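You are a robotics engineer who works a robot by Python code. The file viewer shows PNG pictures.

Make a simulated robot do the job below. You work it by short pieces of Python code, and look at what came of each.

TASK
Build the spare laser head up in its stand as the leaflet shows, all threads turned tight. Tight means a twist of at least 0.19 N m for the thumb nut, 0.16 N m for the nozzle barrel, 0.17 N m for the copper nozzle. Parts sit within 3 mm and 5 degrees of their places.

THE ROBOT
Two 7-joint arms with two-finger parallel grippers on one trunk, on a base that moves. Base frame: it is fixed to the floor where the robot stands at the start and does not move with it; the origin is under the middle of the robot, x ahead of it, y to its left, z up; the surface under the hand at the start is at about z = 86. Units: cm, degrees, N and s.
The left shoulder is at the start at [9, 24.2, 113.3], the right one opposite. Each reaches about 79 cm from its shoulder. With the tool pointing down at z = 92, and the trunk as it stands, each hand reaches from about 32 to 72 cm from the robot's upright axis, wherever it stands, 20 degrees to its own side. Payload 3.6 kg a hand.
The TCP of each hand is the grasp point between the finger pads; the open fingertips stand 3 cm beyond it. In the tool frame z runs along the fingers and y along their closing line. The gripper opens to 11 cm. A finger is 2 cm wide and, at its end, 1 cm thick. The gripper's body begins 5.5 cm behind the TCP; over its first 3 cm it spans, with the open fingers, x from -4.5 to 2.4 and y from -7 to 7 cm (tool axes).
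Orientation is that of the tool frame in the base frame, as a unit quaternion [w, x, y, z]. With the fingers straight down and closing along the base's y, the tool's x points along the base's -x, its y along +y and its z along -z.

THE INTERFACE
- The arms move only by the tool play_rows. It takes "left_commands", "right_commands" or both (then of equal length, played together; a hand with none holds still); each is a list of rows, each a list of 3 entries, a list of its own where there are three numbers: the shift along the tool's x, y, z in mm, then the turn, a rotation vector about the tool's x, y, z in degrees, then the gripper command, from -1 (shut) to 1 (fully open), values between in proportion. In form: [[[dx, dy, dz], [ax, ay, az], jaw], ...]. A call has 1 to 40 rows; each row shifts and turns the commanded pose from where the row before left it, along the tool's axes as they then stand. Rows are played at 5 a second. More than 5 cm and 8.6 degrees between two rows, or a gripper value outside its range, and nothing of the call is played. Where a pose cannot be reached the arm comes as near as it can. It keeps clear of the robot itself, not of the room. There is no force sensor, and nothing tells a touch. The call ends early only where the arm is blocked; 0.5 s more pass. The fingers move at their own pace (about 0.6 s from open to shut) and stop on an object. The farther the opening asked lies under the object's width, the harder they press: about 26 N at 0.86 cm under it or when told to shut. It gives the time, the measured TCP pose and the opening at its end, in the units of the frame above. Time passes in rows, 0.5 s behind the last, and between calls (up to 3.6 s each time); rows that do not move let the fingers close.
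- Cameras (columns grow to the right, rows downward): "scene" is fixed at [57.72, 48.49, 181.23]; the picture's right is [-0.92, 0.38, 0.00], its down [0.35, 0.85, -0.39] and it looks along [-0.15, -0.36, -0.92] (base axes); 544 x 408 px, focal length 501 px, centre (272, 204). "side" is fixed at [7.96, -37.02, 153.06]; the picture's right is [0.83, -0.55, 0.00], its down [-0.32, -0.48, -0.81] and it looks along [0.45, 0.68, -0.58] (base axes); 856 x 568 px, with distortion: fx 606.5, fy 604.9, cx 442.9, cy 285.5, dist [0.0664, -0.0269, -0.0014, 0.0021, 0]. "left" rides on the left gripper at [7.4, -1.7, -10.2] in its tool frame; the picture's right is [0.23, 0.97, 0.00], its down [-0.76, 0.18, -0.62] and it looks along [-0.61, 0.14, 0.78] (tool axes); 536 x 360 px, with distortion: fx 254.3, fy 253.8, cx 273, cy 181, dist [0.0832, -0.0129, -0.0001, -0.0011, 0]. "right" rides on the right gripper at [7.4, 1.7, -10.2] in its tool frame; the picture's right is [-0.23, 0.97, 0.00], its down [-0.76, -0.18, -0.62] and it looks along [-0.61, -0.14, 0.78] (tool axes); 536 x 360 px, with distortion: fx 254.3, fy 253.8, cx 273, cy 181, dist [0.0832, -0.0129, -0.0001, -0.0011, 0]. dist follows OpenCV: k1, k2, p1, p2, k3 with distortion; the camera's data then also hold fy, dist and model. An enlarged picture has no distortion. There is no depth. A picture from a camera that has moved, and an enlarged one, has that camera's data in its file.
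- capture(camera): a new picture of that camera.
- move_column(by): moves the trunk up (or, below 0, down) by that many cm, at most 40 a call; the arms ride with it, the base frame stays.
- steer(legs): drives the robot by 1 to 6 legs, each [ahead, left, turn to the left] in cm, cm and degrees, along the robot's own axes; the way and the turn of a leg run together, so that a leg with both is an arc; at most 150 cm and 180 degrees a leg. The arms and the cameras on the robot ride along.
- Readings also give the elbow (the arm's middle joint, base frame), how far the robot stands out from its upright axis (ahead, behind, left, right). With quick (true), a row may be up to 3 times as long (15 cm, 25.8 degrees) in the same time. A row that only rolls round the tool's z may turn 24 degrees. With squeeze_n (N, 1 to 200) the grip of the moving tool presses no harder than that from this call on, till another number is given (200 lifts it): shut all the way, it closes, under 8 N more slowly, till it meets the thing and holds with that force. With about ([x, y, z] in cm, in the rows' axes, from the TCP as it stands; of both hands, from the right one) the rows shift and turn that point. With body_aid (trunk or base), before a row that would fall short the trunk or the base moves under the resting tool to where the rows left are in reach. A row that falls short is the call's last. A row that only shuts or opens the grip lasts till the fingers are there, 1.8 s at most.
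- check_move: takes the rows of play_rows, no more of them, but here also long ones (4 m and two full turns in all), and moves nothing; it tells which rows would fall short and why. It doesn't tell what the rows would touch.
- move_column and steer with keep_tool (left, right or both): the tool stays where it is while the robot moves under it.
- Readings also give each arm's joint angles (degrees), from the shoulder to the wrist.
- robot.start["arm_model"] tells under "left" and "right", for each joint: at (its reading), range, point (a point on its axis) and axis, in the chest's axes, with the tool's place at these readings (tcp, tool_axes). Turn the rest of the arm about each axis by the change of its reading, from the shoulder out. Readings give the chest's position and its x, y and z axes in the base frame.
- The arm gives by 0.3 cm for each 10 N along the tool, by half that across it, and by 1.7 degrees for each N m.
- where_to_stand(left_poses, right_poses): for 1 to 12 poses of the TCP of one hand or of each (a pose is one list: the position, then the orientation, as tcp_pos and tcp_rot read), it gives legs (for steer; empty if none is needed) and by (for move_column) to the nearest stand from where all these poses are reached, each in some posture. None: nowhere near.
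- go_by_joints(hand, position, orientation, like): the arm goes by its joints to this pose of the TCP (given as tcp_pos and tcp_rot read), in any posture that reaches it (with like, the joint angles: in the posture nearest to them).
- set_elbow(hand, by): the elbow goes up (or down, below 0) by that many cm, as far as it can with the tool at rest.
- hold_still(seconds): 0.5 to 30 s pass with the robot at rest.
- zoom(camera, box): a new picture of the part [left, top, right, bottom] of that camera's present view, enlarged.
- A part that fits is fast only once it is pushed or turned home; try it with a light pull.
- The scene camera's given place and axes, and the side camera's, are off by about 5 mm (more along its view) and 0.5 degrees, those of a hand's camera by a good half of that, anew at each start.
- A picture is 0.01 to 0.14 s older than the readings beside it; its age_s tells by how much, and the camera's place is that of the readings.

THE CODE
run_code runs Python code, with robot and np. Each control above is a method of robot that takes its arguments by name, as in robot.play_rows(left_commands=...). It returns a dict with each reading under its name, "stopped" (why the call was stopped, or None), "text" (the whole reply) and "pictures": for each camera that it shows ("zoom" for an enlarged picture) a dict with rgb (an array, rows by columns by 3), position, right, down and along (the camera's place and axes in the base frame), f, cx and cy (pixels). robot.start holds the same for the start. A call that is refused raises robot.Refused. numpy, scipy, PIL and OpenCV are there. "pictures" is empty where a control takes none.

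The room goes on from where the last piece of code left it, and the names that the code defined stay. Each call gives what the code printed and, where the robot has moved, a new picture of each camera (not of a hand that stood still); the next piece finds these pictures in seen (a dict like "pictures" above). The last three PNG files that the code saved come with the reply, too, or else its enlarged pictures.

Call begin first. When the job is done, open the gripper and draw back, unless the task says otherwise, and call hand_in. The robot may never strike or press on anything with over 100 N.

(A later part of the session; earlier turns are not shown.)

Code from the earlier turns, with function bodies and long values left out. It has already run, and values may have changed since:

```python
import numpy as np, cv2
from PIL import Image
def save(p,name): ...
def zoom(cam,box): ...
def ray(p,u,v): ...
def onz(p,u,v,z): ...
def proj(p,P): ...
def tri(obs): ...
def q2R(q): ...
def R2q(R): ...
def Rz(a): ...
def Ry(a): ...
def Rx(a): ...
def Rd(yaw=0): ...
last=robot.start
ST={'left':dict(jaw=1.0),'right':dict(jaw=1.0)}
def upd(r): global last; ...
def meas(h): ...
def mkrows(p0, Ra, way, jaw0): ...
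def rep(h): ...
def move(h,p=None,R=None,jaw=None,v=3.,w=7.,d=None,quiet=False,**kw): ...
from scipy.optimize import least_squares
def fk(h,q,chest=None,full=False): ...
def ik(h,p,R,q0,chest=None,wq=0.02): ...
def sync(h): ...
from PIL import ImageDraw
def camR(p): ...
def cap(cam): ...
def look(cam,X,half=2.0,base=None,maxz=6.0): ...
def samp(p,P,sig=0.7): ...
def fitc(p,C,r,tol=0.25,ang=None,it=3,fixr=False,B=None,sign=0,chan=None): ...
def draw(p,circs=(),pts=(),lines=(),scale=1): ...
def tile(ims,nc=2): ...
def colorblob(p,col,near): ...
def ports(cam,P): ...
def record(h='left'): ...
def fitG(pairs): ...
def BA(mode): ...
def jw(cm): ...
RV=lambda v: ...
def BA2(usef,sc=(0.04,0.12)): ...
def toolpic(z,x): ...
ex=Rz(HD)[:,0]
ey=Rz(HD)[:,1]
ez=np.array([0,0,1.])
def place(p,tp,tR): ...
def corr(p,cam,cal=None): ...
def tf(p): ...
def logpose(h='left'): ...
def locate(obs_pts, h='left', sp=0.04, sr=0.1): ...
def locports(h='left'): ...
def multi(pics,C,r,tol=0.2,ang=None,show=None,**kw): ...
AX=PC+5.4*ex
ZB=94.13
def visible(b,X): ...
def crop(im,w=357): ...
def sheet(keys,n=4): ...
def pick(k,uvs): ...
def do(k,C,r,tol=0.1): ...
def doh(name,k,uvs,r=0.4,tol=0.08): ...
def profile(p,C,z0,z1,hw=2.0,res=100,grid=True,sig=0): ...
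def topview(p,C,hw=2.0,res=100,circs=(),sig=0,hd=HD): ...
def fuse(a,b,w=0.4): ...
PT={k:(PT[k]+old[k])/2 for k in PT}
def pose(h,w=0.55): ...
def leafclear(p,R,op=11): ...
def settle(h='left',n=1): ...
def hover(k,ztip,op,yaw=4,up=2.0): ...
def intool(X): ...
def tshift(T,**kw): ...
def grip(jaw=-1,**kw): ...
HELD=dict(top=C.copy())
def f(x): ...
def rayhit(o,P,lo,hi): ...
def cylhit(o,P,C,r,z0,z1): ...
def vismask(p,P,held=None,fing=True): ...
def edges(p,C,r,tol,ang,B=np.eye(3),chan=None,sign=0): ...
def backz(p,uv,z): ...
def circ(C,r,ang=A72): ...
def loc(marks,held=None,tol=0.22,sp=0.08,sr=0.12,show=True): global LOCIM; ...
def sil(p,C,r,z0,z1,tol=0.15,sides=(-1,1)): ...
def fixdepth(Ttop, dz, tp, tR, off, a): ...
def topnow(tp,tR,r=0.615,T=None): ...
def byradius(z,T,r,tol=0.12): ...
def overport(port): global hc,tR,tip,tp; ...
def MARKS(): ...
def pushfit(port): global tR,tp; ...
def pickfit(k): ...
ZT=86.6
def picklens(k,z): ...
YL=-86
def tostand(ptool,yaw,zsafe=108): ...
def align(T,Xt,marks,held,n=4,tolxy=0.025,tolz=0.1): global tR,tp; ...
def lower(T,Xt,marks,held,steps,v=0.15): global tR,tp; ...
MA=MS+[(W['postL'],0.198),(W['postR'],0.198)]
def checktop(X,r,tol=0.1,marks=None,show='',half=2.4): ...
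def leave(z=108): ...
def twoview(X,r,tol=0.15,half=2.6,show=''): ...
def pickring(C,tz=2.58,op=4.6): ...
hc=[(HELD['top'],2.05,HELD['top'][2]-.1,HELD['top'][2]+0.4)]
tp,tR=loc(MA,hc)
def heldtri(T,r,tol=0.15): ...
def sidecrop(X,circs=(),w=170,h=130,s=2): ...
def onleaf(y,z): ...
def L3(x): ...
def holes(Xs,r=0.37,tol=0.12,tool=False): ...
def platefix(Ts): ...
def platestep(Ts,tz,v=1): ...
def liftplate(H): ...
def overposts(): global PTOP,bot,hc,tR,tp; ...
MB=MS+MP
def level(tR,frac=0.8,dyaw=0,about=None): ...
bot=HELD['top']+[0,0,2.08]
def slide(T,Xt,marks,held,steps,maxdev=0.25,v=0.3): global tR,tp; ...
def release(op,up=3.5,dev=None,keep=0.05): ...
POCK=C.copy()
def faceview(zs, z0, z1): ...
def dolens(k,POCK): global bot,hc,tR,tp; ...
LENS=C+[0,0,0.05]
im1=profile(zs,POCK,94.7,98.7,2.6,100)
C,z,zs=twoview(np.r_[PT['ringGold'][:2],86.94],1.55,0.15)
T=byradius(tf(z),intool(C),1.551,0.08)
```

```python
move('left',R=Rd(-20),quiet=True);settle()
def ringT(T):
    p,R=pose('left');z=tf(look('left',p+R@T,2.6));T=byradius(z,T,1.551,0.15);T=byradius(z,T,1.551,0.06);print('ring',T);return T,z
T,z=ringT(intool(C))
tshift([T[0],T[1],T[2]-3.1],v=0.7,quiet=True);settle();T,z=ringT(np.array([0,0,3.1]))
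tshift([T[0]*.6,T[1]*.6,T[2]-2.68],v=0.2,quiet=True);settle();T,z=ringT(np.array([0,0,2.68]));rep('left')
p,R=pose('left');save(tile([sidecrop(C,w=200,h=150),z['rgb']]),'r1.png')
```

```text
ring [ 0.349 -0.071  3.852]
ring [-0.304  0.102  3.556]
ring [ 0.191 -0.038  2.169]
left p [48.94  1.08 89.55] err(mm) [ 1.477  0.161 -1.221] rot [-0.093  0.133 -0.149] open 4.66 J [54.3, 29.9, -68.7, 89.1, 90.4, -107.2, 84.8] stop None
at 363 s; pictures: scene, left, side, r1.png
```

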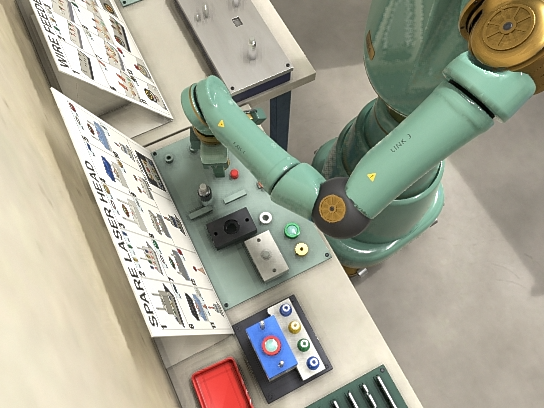

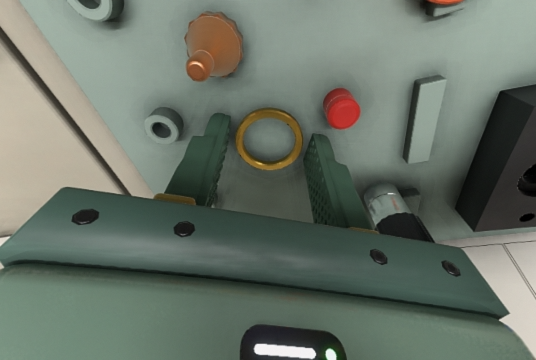

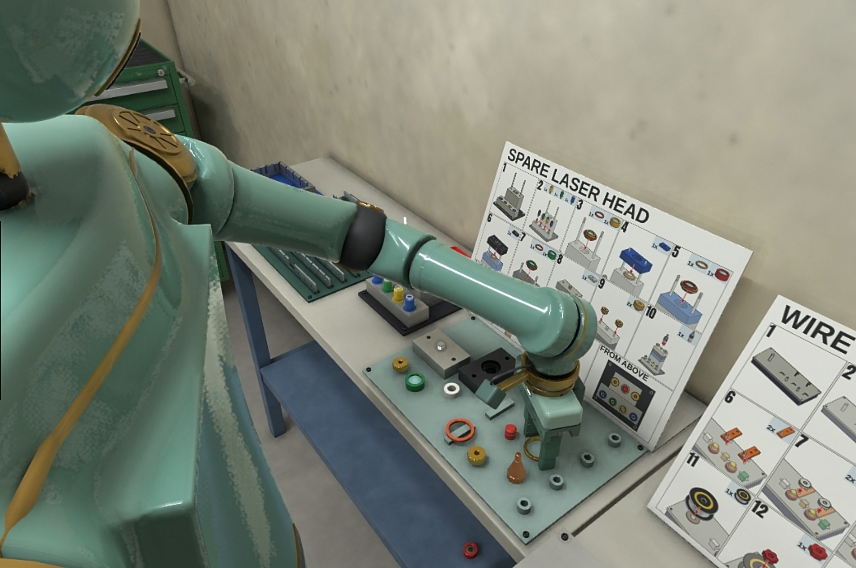

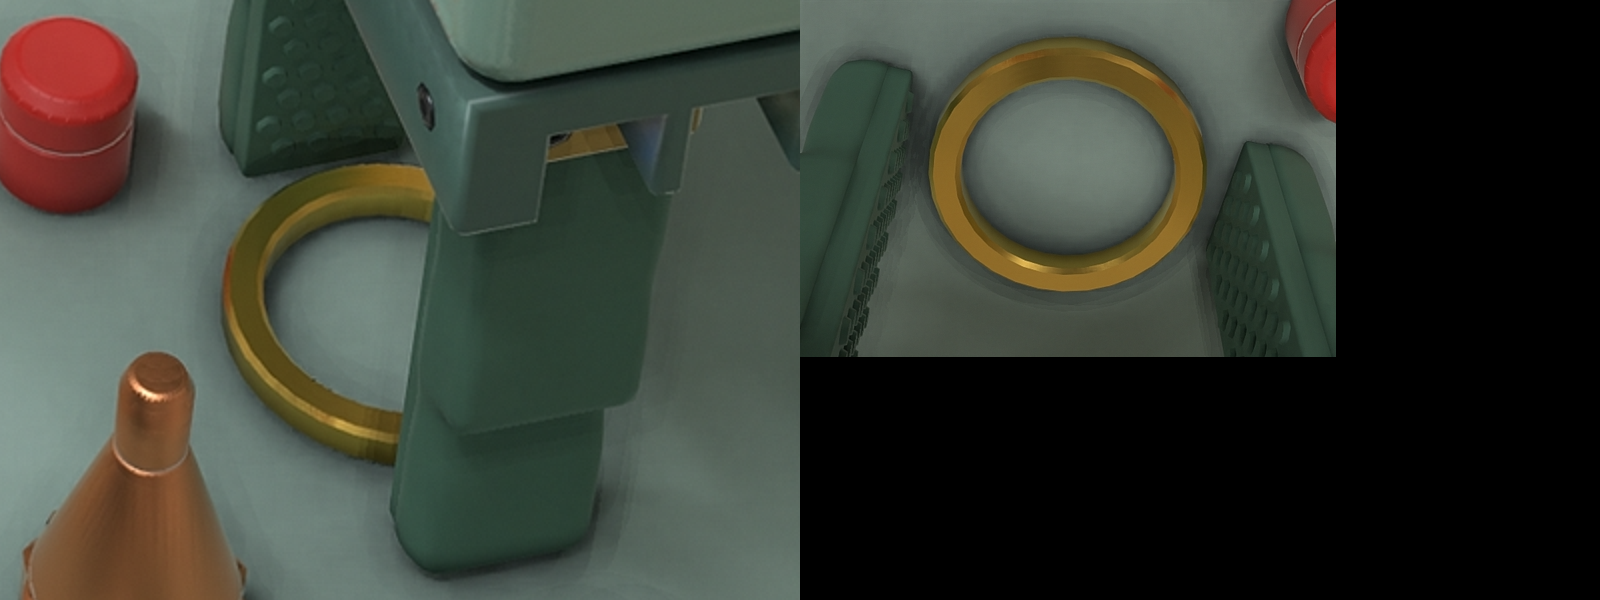

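```python
def ringfit(z,T):
    # inner edge on the near side, outer edge on the far side: both are outlines against the background
    T=np.array(T,float);an=np.arange(-75,50,4.);af=np.arange(95,240,4.)
    for t in (0.25,0.1,0.05):
        E1=backz(z,edges(z,T,1.551,t,an),T[2]);E2=backz(z,edges(z,T,1.99,t,af),T[2])
        s=least_squares(lambda x:np.r_[np.linalg.norm(E1[:,:2]-x,axis=1)-1.551,np.linalg.norm(E2[:,:2]-x,axis=1)-1.99],T[:2],loss='cauchy',f_scale=0.015);T[:2]=s.x
    print('ringfit',T,np.median(s.fun[:len(an)]).round(3),np.median(s.fun[len(an):]).round(3));return T
T=ringfit(z,[0,0,2.68])
if abs(T[0])>0.12: tshift([T[0],0,0],quiet=True);T[0]=0
grip()
move('left',d=[0,0,1.0],v=0.4,quiet=True);settle()
p,R=pose('left');z=tf(look('left',p+R@T,2.6));T=ringfit(z,T*[1,0,1]);HELD['top']=T
save(tile([sidecrop(p+R@T,[(p+R@T,1.55)],w=200,h=150),draw(z,[(T,1.55),(T,2)])]),'r1.png')
```

```text
ringfit [-0.026  0.008  2.68 ] -0.001 -0.001
left p [48.98  1.07 89.56] err(mm) [ 1.877  0.061 -1.121] rot [-0.093  0.133 -0.149] open 3.87 J [54.3, 29.9, -68.7, 88.9, 90.5, -107.2, 84.8] stop None
ringfit [-0.016  0.007  2.68 ] 0.001 0.002
at 365 s; pictures: scene, left, side, r1.png
```

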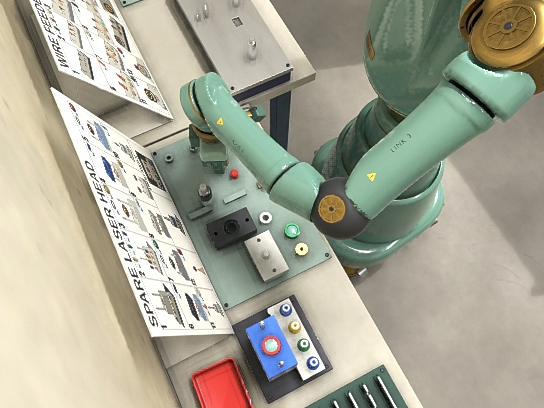

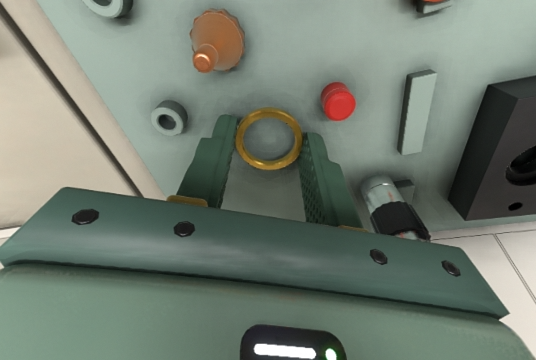

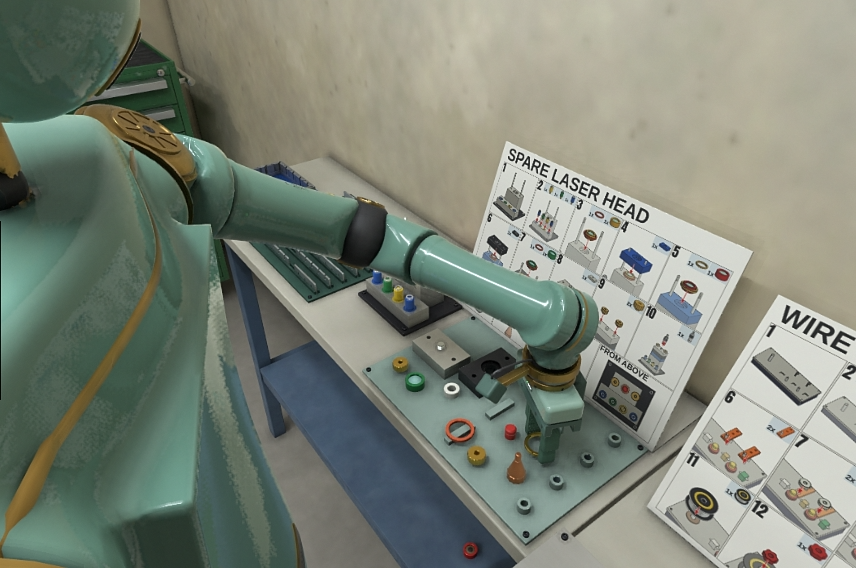

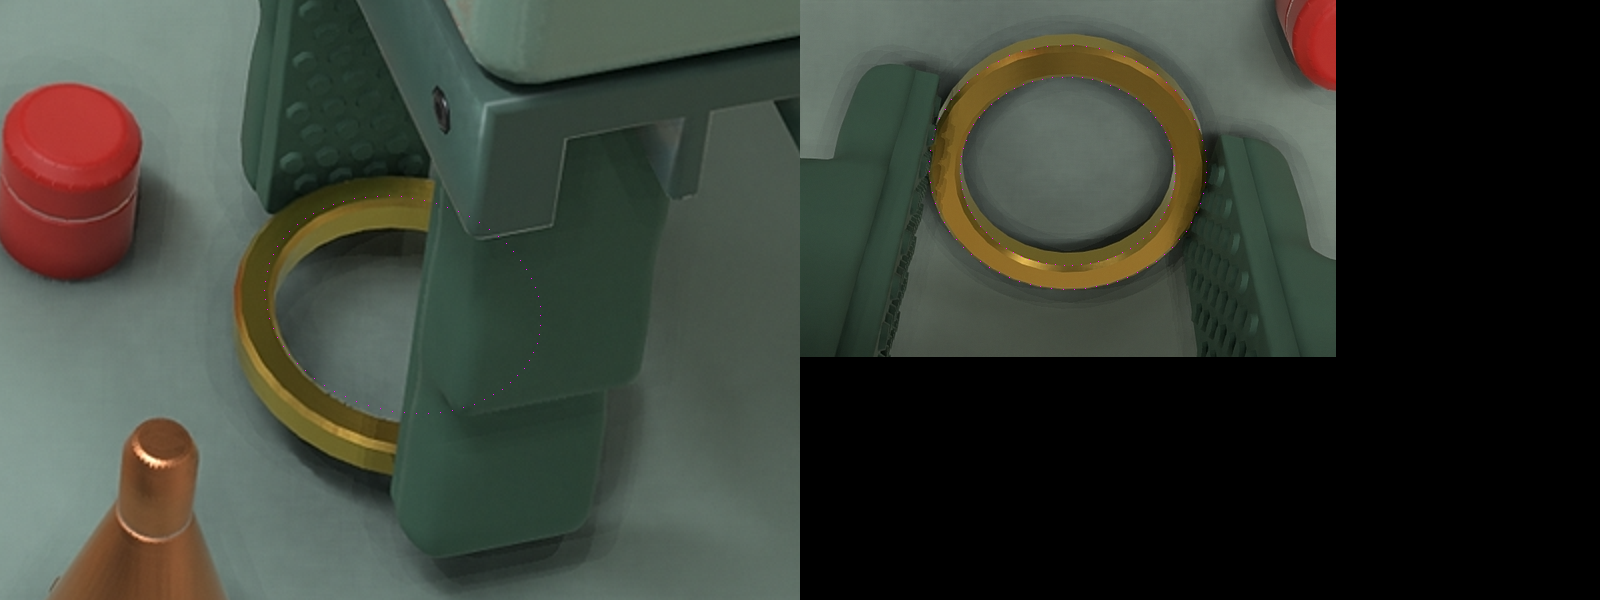

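```python
def ringover():
    global hc,bot,tp,tR
    bot=HELD['top']+[0,0,0.42]
    tostand(LENS+[-0.12,-0.03,1.3]-Rd(YL)@bot,YL)
    hc=[(HELD['top'],2.05,HELD['top'][2]-.1,HELD['top'][2]+0.45)]
    tp,tR=loc(MA,hc)
    X=tp+tR@HELD['top'];im0=sidecrop(X,[(X,1.55),(X,2.0),(X-[0,0,.34],2.0)],w=120,h=80,s=3)
    return im0
im0=ringover()
T2,zs=heldtri(HELD['top'],1.55,0.12)
X=tp+tR@T2;save(tile([im0,sidecrop(X,[(X,1.55),(X,2.0),(X-[0,0,.34],2.0)],w=120,h=80,s=3)]),'r1.png')
```

```text
left p [ 53.7   39.98 101.46] err(mm) [ 0.748 -0.476 -1.843] rot [0.162 0.006 0.212] open 3.87 J [40.2, 81.0, -43.0, 90.2, 113.5, -100.5, -30.7] stop None
loc [ 53.756  39.989 101.538] d [ 0.089 -0.012 -0.005  0.035  0.077  0.241] n 261 med mm 0.081 dev from cmd mm [ 1.305 -0.382 -1.061]
heldtri [-0.016  0.007  2.68 ] -> [-0.009  0.005  2.667] gap 0.019
at 372 s; pictures: scene, left, side, r1.png
```

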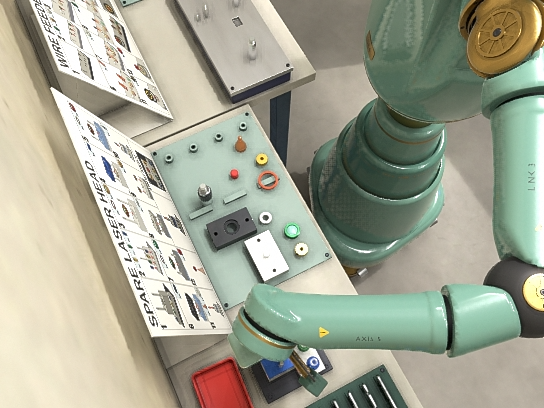

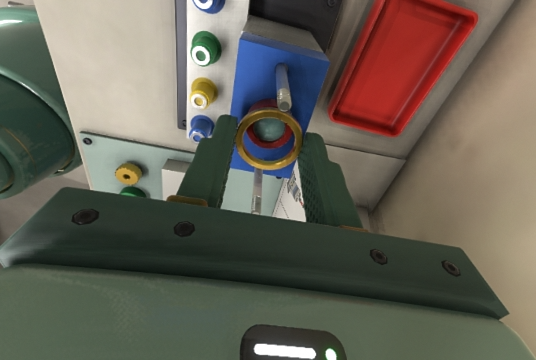

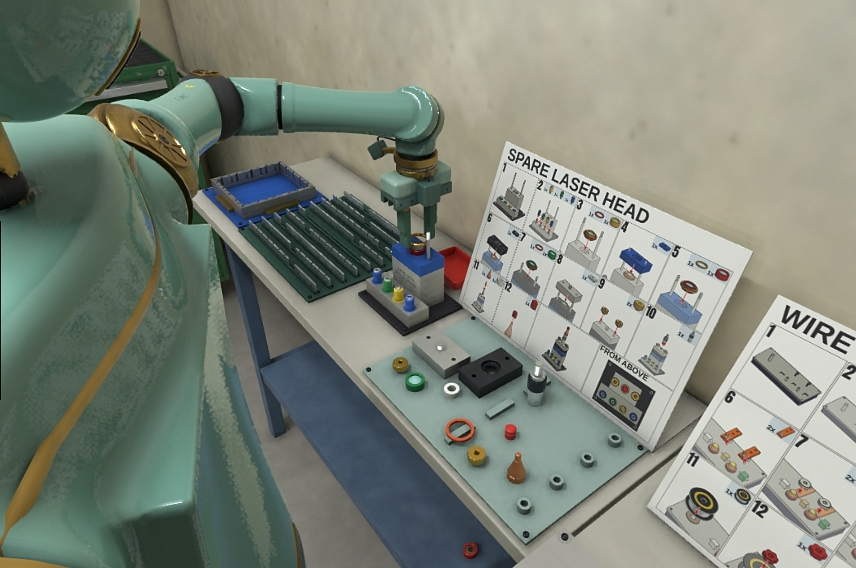

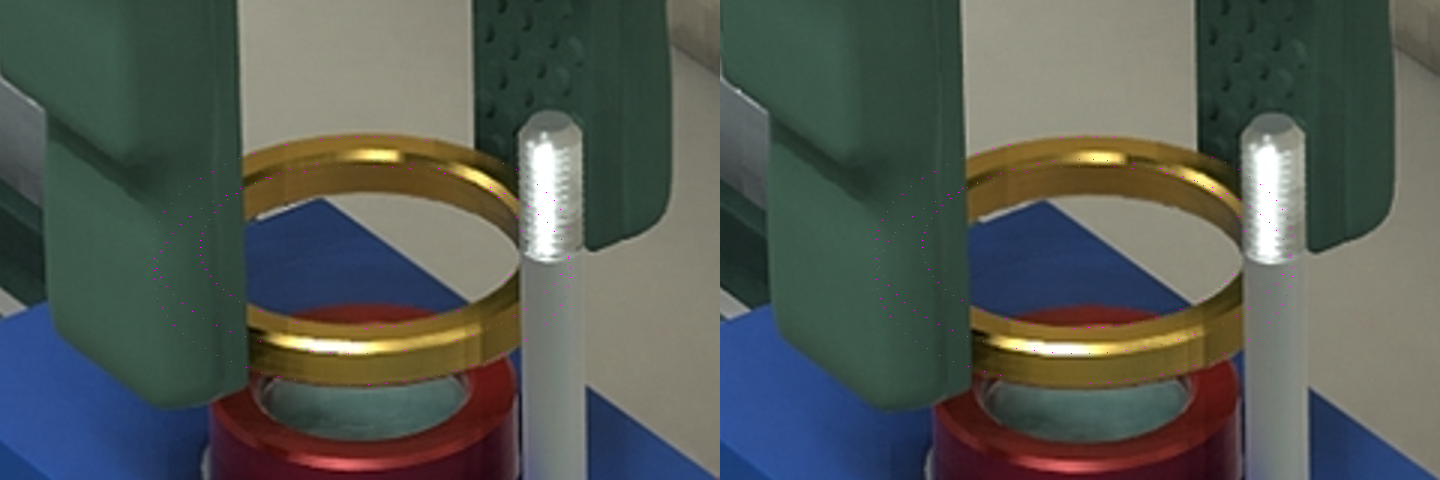

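```python
def align(T,Xt,marks,held,n=3,tolxy=0.04,tolz=0.1):
    global tp,tR
    B=[]
    for i in range(n+1):
        tp,tR=loc(marks,held,show=False);X=tp+tR@T;dd=np.array(Xt)-X;print('  off',-dd)
        B.append(X-ST['left']['p'])
        if i==n: break
        assert np.linalg.norm(dd[:2])<0.5
        move('left',np.array(Xt)-np.mean(B,0),v=0.7,quiet=True);settle()
    return -dd
HELD['top']=T2;bot=T2+[0,0,0.42]
align(bot,LENS+[0,0,0.25],MA,hc)
ok=slide(bot,LENS,MA,hc,[0.3,0.25,0.25,0.2],maxdev=0.15,v=0.15)
save(tile([sidecrop(LENS,w=120,h=80,s=3),look('left',LENS,2.6)['rgb']]),'r1.png')
```

```text
off [ 0.004 -0.054  0.957]
  off [-0.085 -0.06   0.069]
  off [-0.008  0.033  0.02 ]
  off [-0.015  0.026  0.012]
  at [ 0.02  -0.047 -0.071] dev mm [ 1.088 -1.054 -0.859]
  at [ 0.09   0.035 -0.217] dev mm [ 1.78  -0.214  0.18 ]
  at [ 0.097  0.038 -0.53 ] dev mm [ 1.854 -0.199 -0.449]
  at [ 0.088  0.05  -0.706] dev mm [ 1.763 -0.076 -0.212]
at 379 s; pictures: scene, left, side, r1.png
```

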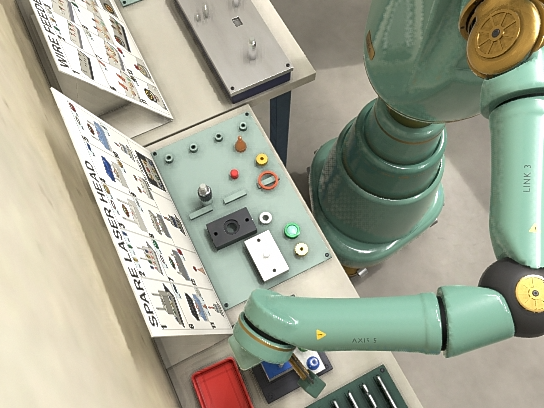

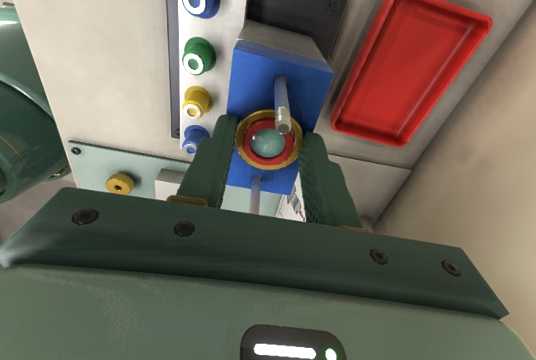

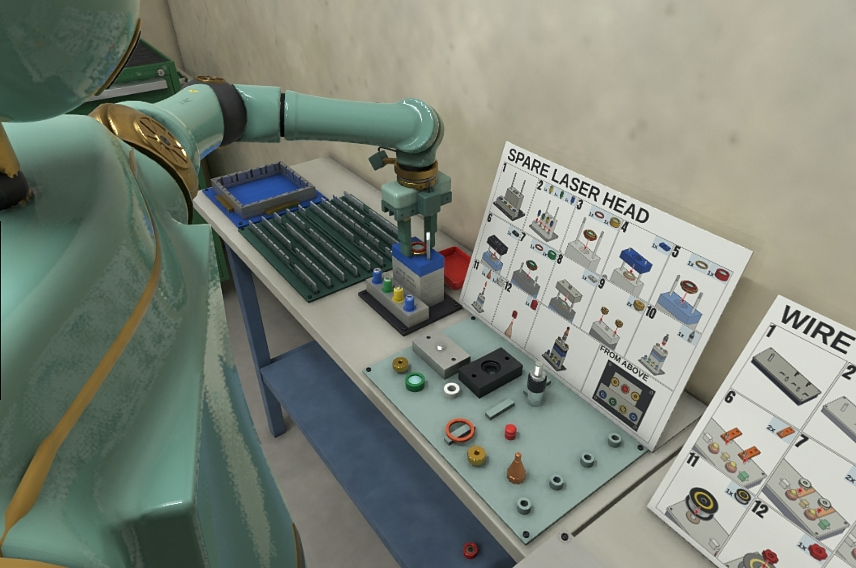

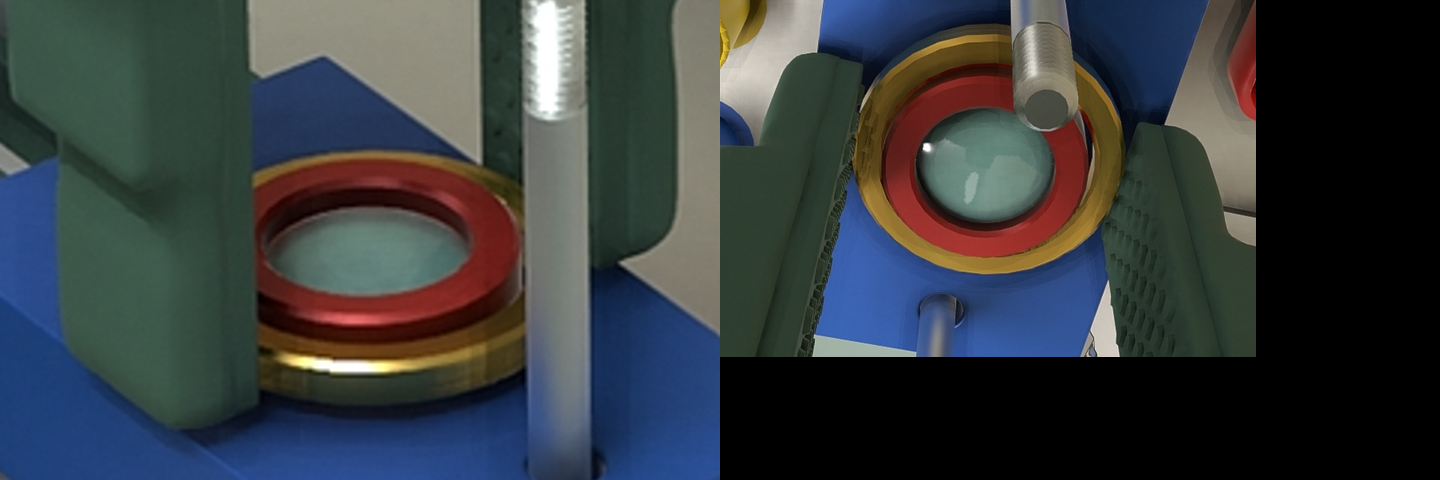

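```python
X=tp+tR@bot;dd=AX-X;print(dd)
move('left',d=[dd[0]*.8,dd[1]*.8,-0.05],quiet=True);settle()
ok=slide(bot,np.r_[AX[:2],POCK[2]],MA,hc,[0.12,0.06],maxdev=0.1,v=0.15)
release(4.8)
im=sidecrop(LENS,[(np.r_[AX[:2],POCK[2]+0.08],2.0),(np.r_[AX[:2],POCK[2]+0.42],2.0)],w=120,h=80,s=3)
C,z,zs=checktop(LENS-[0,0,.05],1.015,show='lens');print(C-AX)
save(tile([im,draw(z,[(np.r_[AX[:2],POCK[2]+0.42],2.0)])]),'r1.png')
leave()
CK=(PT['blk_h1']+PT['blk_h2'])/2
move('left',[CK[0]+0.2,CK[1],104],Rd(2.8),jaw=jw(5.9),quiet=True);move('left',[CK[0]+0.2,CK[1],95],v=2,quiet=True);settle();rep('left')
H,ims=holes([np.r_[PT[k][:2],88.72] for k in('blk_h2','blk_h1')]);H=[intool(h) for h in H];print(platefix(H))
save(tile(ims),'r2.png')
```

```text
[-0.157 -0.009 -7.184]
  at [ 0.032 -0.038  0.069] dev mm [ 1.728 -0.449  0.162]
  at [ 0.04  -0.026  0.057] dev mm [ 1.806 -0.332  0.637]
left p [53.58 40.07 99.46] err(mm) [ 0.397 -0.238  0.301] rot [0.162 0.006 0.212] open 4.79 J [38.1, 80.0, -43.7, 89.1, 111.0, -96.7, -32.7] stop None
    [-0.023  0.018  0.   ] 1.015 72
    [0.006 0.003 0.   ] 1.004 72
lens top [53.746 40.051 97.19 ] rel [-0.008  0.009 -0.005] [0.015838953424078366, 0.01583895342408261]
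[ 0.062 -0.032  7.836]
left p [52.16 15.76 95.01] err(mm) [ 0.639 -1.256  0.1  ] rot [ 0.003 -0.115  0.179] open 5.83 J [49.2, 51.4, -55.1, 99.3, 99.8, -111.2, 95.9] stop None
   hole [55.101 16.022 88.72 ] 0.37
   hole [48.523 15.727 88.72 ] 0.385
([array([-2.994,  0.059,  6.328]), array([3.606, 0.097, 6.321])], array([0.306, 0.078, 6.324]), np.float64(0.32580911964305853))
at 391 s; pictures: scene, left, side, r1.png, r2.png
```

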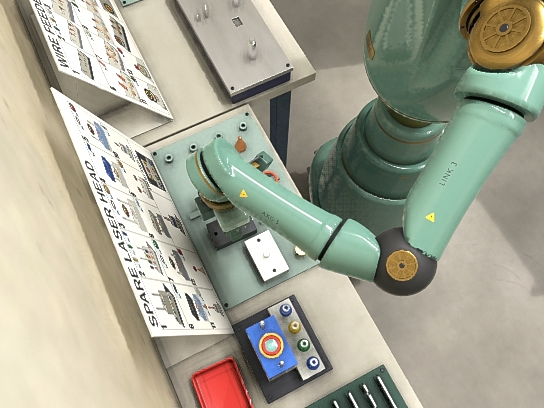

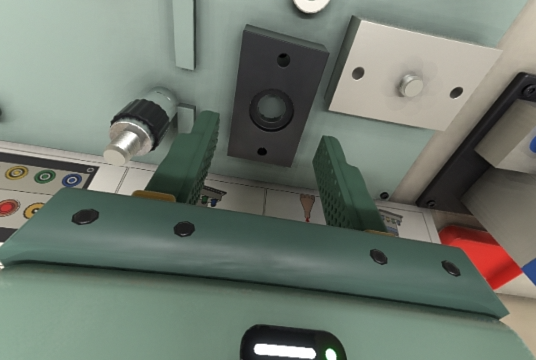

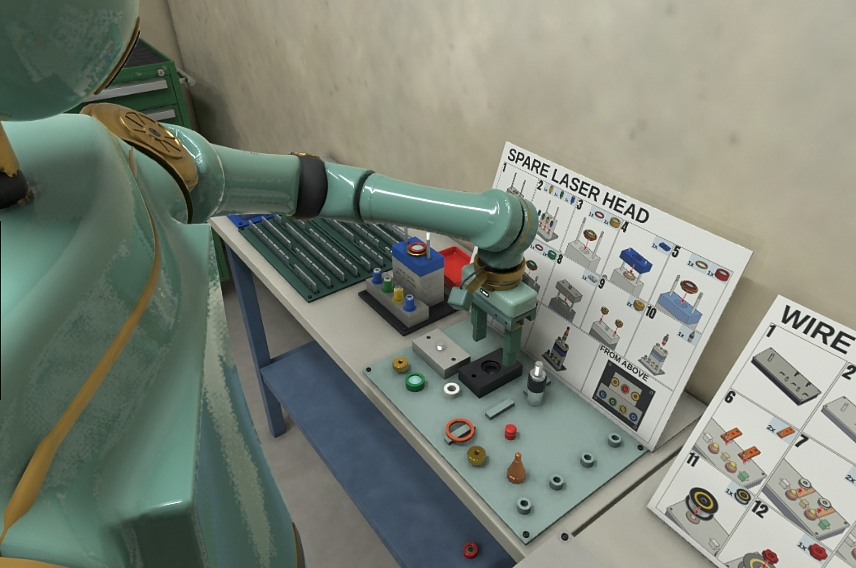

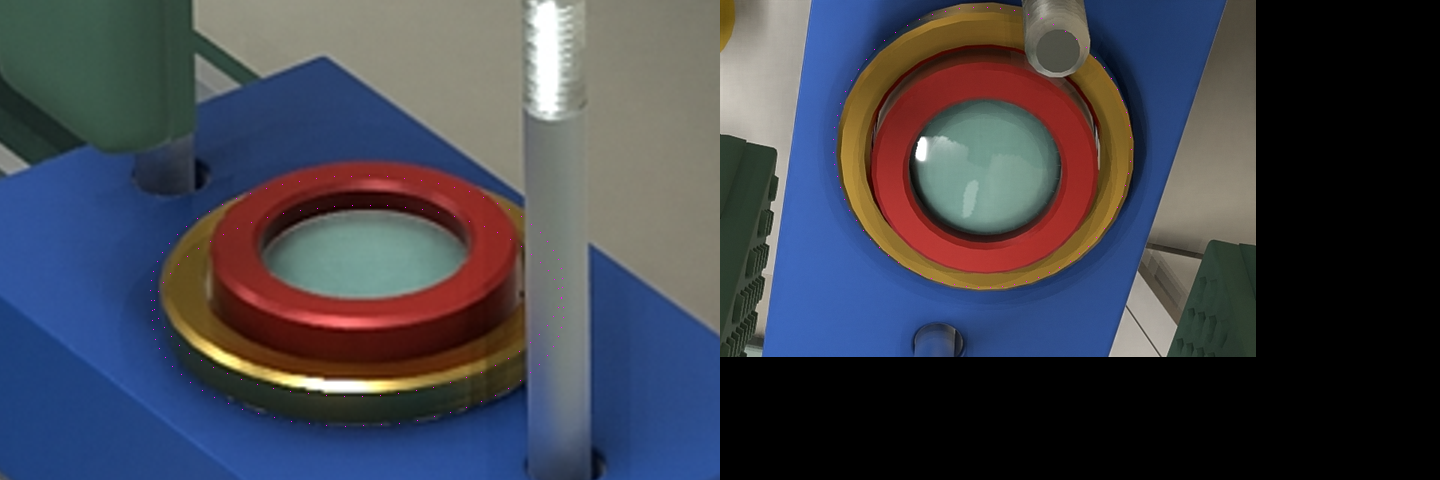

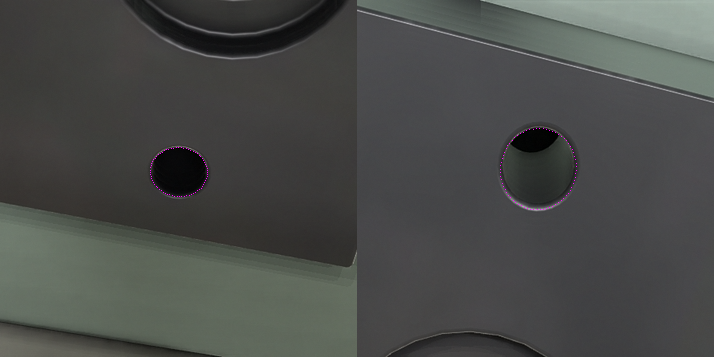

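```python
def platestep(Ts,tz,v=1,xo=0):
    Ts,M,a=platefix(Ts);print('plate',M,'ang',round(a,2))
    R=ST['left']['R']@Rz(a);move('left',d=ST['left']['R']@np.array([M[0]-xo,M[1],M[2]-tz]),R=R,v=v,quiet=True);settle()
    H,ims=holes([np.array([-3.3+xo,0,tz]),np.array([3.3+xo,0,tz])],0.38,tool=True);return H,ims
H,ims=platestep(H,3.6,xo=0.35)
H,ims=platestep(H,1.6,0.5,xo=0.35);rep('left');print(platefix(H))
assert abs(platefix(H)[1][2]-1.6)<0.25
def overposts():
    global hc,bot,PTOP,tp,tR
    M=HELD['top'];bot=M+[0,0,2.2];PTOP=np.r_[AX[:2],101.68]
    yaw=YL+HELD['ang']-0.25;Rn=Ry(0.2)@Rd(yaw)
    p=PTOP+[-0.12,-0.03,1.0]-Rn@bot
    move('left',[51,28,109],Rn,v=2,quiet=True);move('left',np.r_[p[:2],109],v=2,quiet=True);move('left',p,v=1,quiet=True);settle();rep('left')
    hc=[(M+[-4.4,-2.7,-.1],M+[4.4,2.7,2.3])]
    align(bot,PTOP+[0,0,0.3],MB,hc)
    d=tR@(HELD['H'][1]-HELD['H'][0]);print('heading',np.degrees(np.arctan2(d[1],d[0]))-90,'tilt',tR[:,2])
    c=[tp+tR@(M+np.array([x,y,z])) for z in (0,2.2) for x,y in [(-4.3,-2.6),(4.3,-2.6),(4.3,2.6),(-4.3,2.6)]]
    Ls=[(c[i],c[(i+1)%4]) for i in range(4)]+[(c[4+i],c[4+(i+1)%4]) for i in (0,3)]
    zs=look('side',PTOP,2);save(draw(zs,[(tp+tR@h,0.38) for h in HELD['H']],lines=Ls,scale=1.5)[100:800,300:1000],'r1.png')
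liftplate(H);overposts()
```

```text
plate [0.306 0.078 6.324] ang 0.33
   hole [-3.039 -0.013  3.6  ] 0.362
   hole [ 3.605 -0.043  3.6  ] 0.393
plate [ 0.33  -0.038  3.507] ang -0.26
   hole [-2.885  0.053  1.6  ] 0.361
   hole [3.687 0.024 1.6  ] 0.386
left p [52.39 15.86 90.32] err(mm) [ 2.321 -0.688 -0.488] rot [ 0.003 -0.115 -0.33 ] open 5.83 J [44.7, 48.6, -55.2, 94.0, 92.2, -104.5, 89.5] stop None
([array([-2.929,  0.06 ,  1.652]), array([3.671, 0.03 , 1.652])], array([0.371, 0.045, 1.652]), np.float64(-0.25643041824876295))
left p [52.4  15.87 90.3 ] err(mm) [ 2.421 -0.588 -0.688] rot [ 0.117 -0.112  0.014] open 5.21 J [44.7, 48.6, -55.2, 94.0, 92.1, -104.4, 89.7] stop None
   hole [-2.923  0.01   1.6  ] 0.36
   hole [ 3.658 -0.006  1.6  ] 0.389
[array([-2.952,  0.015,  1.634]), array([ 3.648, -0.001,  1.634])] [0.348 0.007 1.634] -0.13767291859665326
left p [ 53.75  39.84 106.36] err(mm) [ 1.576  1.343 -1.537] rot [ 0.241 -0.111  0.035] open 5.21 J [26.8, 75.6, -14.9, 92.2, 119.1, -122.5, -20.5] stop None
  off [-0.001 -0.023  0.622]
  off [-0.03  -0.014  0.125]
  off [ 0.028 -0.    -0.04 ]
  off [ 0.025  0.01  -0.029]
heading 3.955257853959651 tilt [ 0.002  0.005 -1.   ]
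at 407 s; pictures: scene, left, side, r1.png
```

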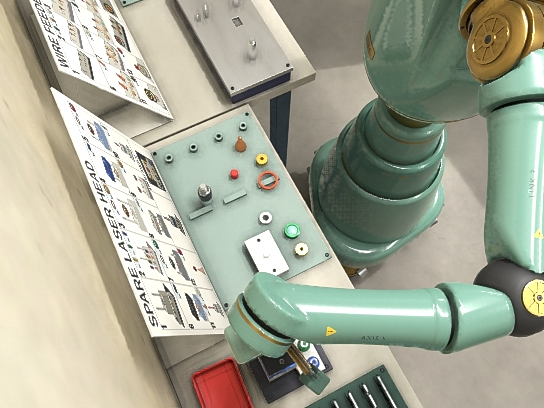

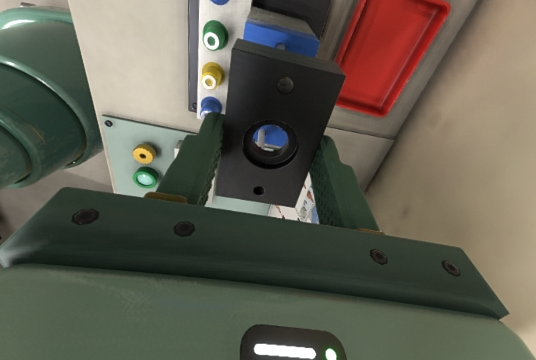

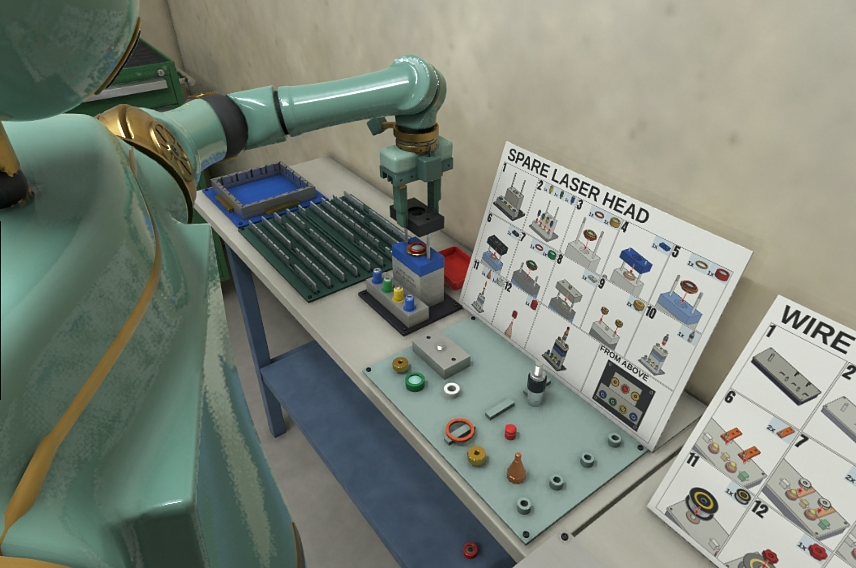

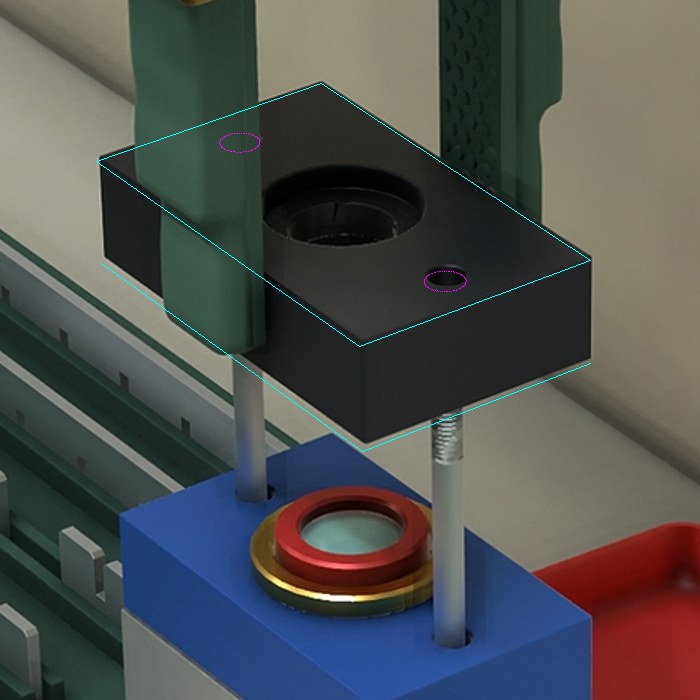

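```python
move('left',d=[0,-0.03,0],quiet=True);bot=HELD['top']+[0.04,0,2.13]
TG=np.r_[AX[:2],96.33]
ok=slide(bot,TG,MB,hc,[0.4,0.4,0.8,1.4,1.2])
if ok: ok=slide(bot,TG,MB,hc,[0.6,0.35,0.3,0.2,0.15,0.12,0.1],v=0.15,maxdev=0.2)
print(last['left_elbow'])
save(tile([sidecrop(TG+[0,0,0.5],w=200,h=150),faceview(look('side',TG-3*ey+[0,0,0],2),93.5,99.5)]),'r1.png')
```

```text
at [ 0.004 -0.042  5.305] dev mm [ 1.    -0.709 -0.46 ]
  at [ 0.016 -0.035  4.971] dev mm [ 1.136 -0.606  0.204]
  at [ 0.023 -0.015  4.104] dev mm [ 1.197 -0.433 -0.47 ]
  at [-0.018  0.015  2.657] dev mm [ 0.863  0.103 -0.917]
  at [-0.027  0.025  1.488] dev mm [ 0.703  0.265 -0.595]
  at [-0.022  0.033  0.873] dev mm [ 0.715  0.24  -0.754]
  at [-0.023  0.026  0.65 ] dev mm [0.704 0.115 0.509]
  at [-0.019  0.02   0.314] dev mm [0.754 0.08  0.145]
  at [-0.013  0.009  0.255] dev mm [ 0.756 -0.01   1.563]
  at [-0.01   0.004  0.227] dev mm [0.732 0.017 2.784]
  resistance
[25.6, 47.72, 118.4]
at 418 s; pictures: scene, left, side, r1.png
```

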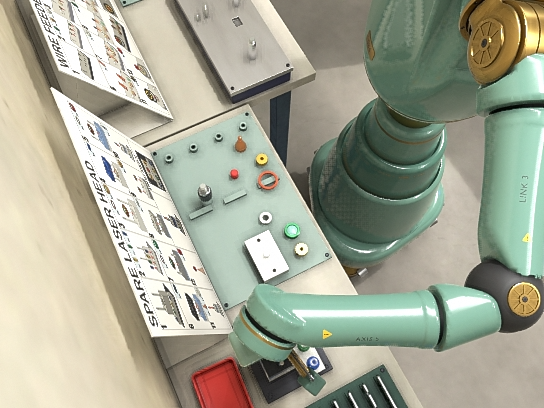

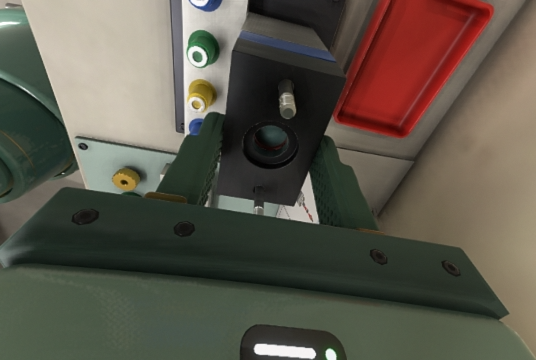

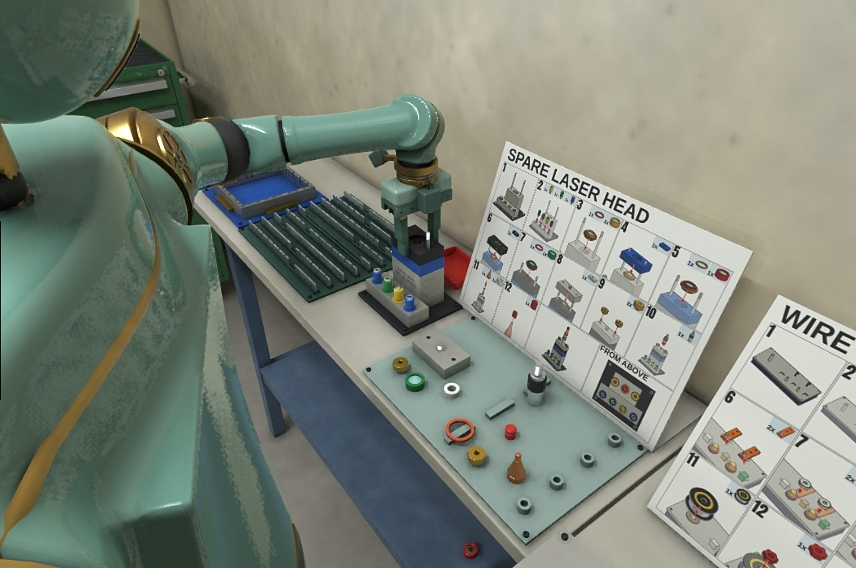

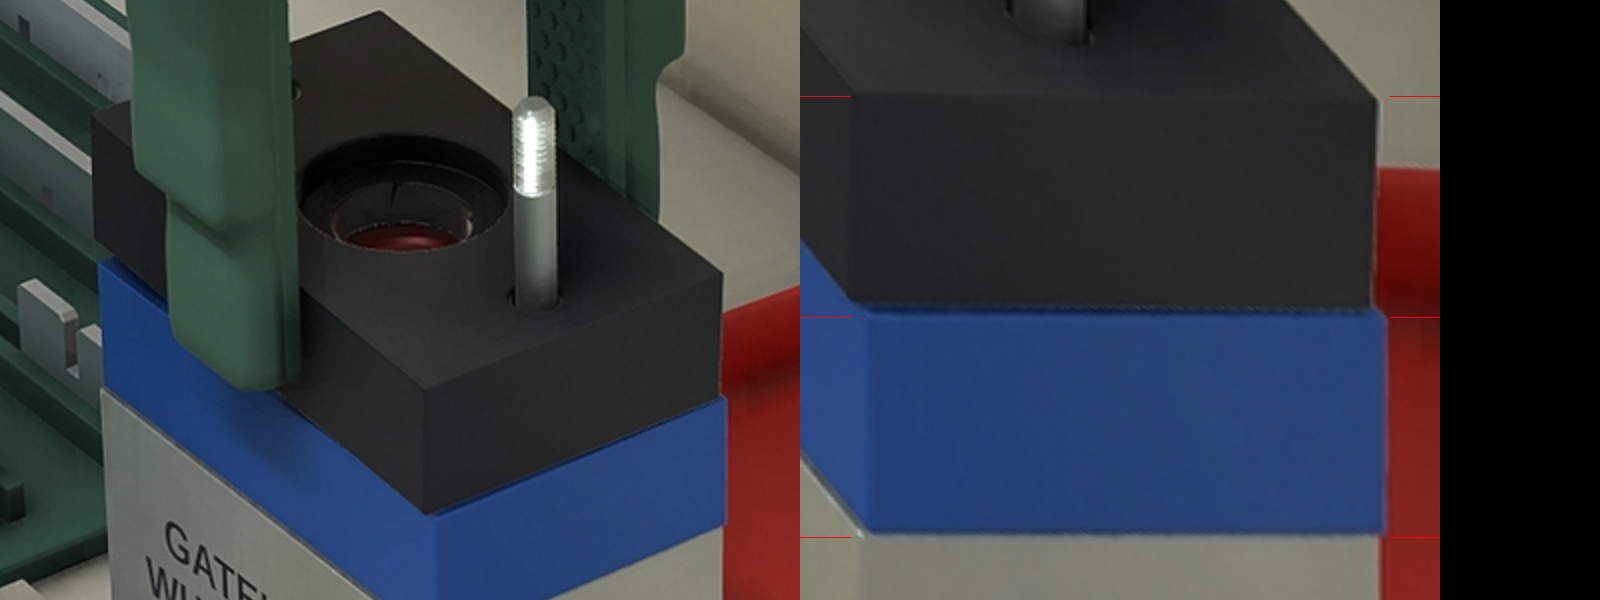

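```python
move('left',d=[0,0,0.22],v=0.15,quiet=True);settle()
tp,tR=loc(MB,hc)
H2,ims=holes(HELD['H'],0.38,tol=0.1,tool=True);print(HELD['H'])
def frontview(zs,z0,z1,x=-2.6):
    ys=np.arange(5,-5,-0.0125);zz=np.arange(z1,z0,-0.0125)
    P=np.r_[AX[:2],0]+x*ex+ys[None,:,None]*ey+zz[:,None,None]*ez
    im=Image.fromarray(np.clip(samp(zs,P,0),0,255).astype(np.uint8));dr=ImageDraw.Draw(im)
    for k in range(4):
        y=(z1-(ZB+2.2*k))*80;dr.line((0,y,50,y),fill=(255,0,0));dr.line((750,y,800,y),fill=(255,0,0))
    return np.array(im)
def bright(im,g=0.55): return (255*(im/255.)**g).astype(np.uint8)
save(bright(frontview(look('side',TG-2.6*ex,2),93.5,99.8)),'r1.png')
save(bright(tile([look('left',TG+4.3*ey,2.5)['rgb'],look('left',TG+[0,0,1.5],2.2)['rgb']]+ims)),'r2.png')
```

```text
loc [ 53.67   39.701 100.334] d [ 0.026 -0.029  0.073 -0.028 -0.288  0.059] n 278 med mm 0.076 dev from cmd mm [ 0.708 -0.044  0.712]
   hole [-2.94  -0.012  1.634] 0.397
   hole [3.596 0.04  1.634] 0.374
[array([-2.952,  0.015,  1.634]), array([ 3.648, -0.001,  1.634])]
at 419 s; pictures: scene, side, r1.png, r2.png
```

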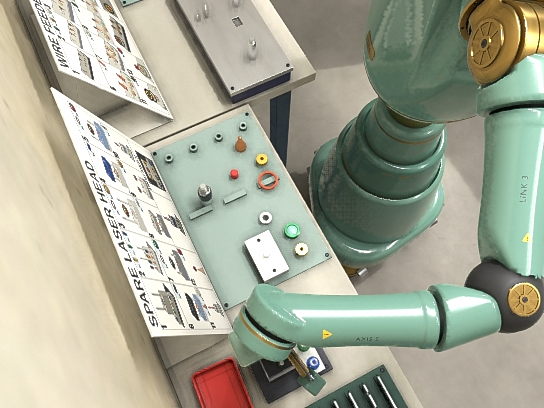

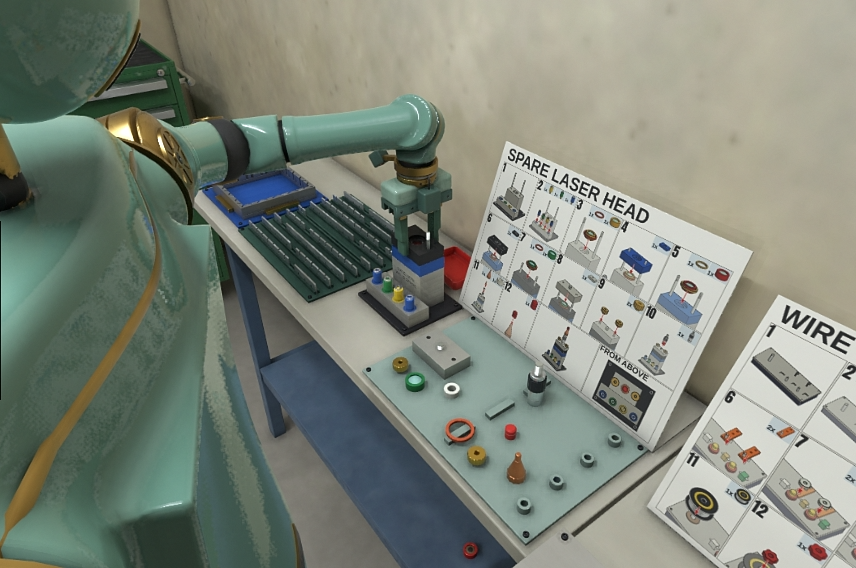

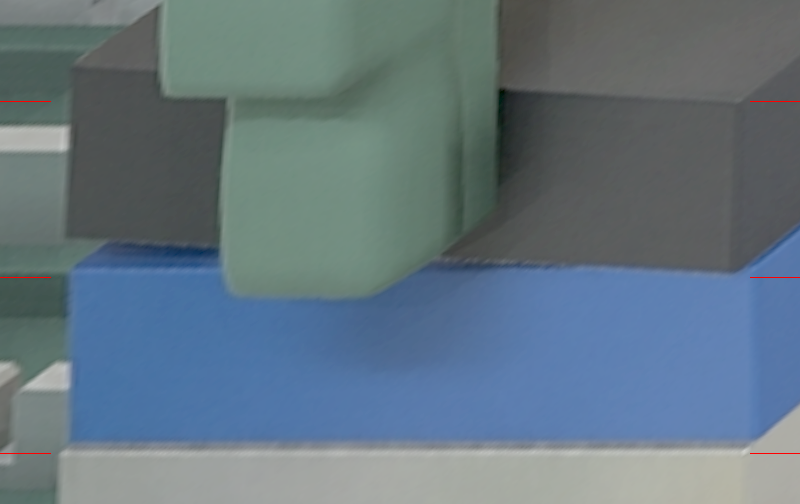

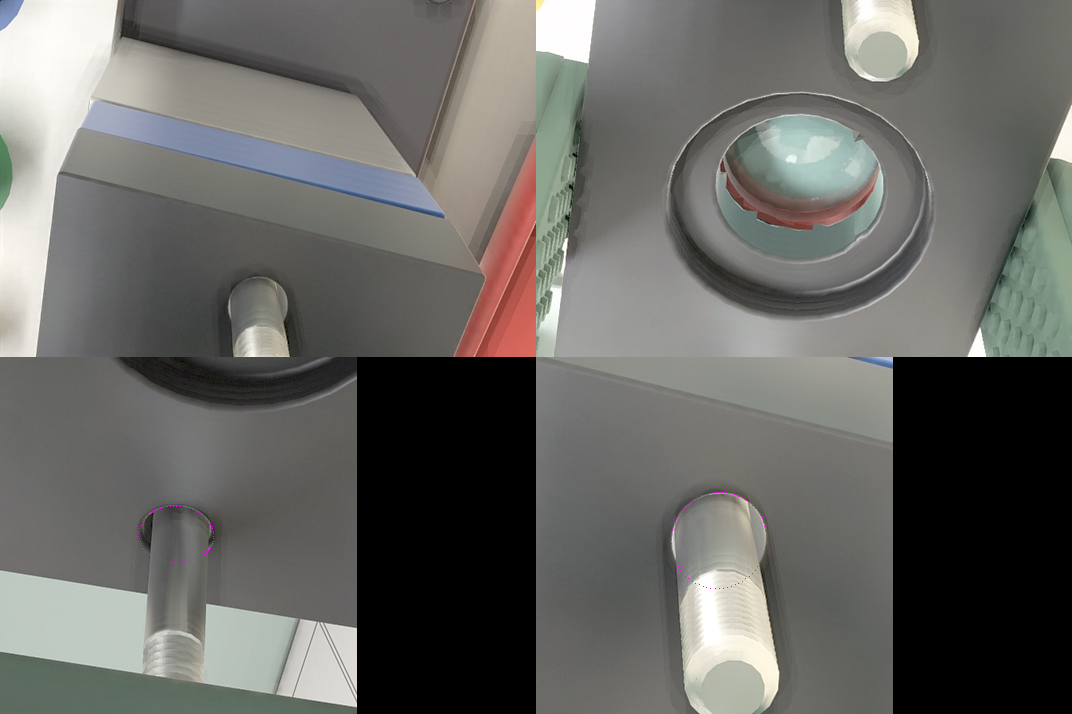

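```python
move('left',d=[0.08,-0.03,0.1],v=0.1,quiet=True);settle()
tp,tR=loc(MB,hc)
grip(jw(6.2));settle(n=2)
im1=bright(frontview(look('side',TG-2.6*ex,2),93.5,99.8))
save(tile([im1,faceview(look('side',TG-3*ey+[0,0,0],2),93.5,99.5)]),'r1.png')
```

```text
loc [ 53.675  39.692 100.354] d [-0.01  -0.024  0.042  0.003 -0.245  0.086] n 277 med mm 0.071 dev from cmd mm [-0.039  0.168 -0.09 ]
left p [ 53.8   39.8  100.24] err(mm) [ 1.207  1.244 -1.227] rot [-0.162 -0.205 -0.209] open 6.18 J [19.2, 70.1, -11.9, 89.7, 109.0, -114.8, -27.2] stop None
at 422 s; pictures: scene, left, side, r1.png
```

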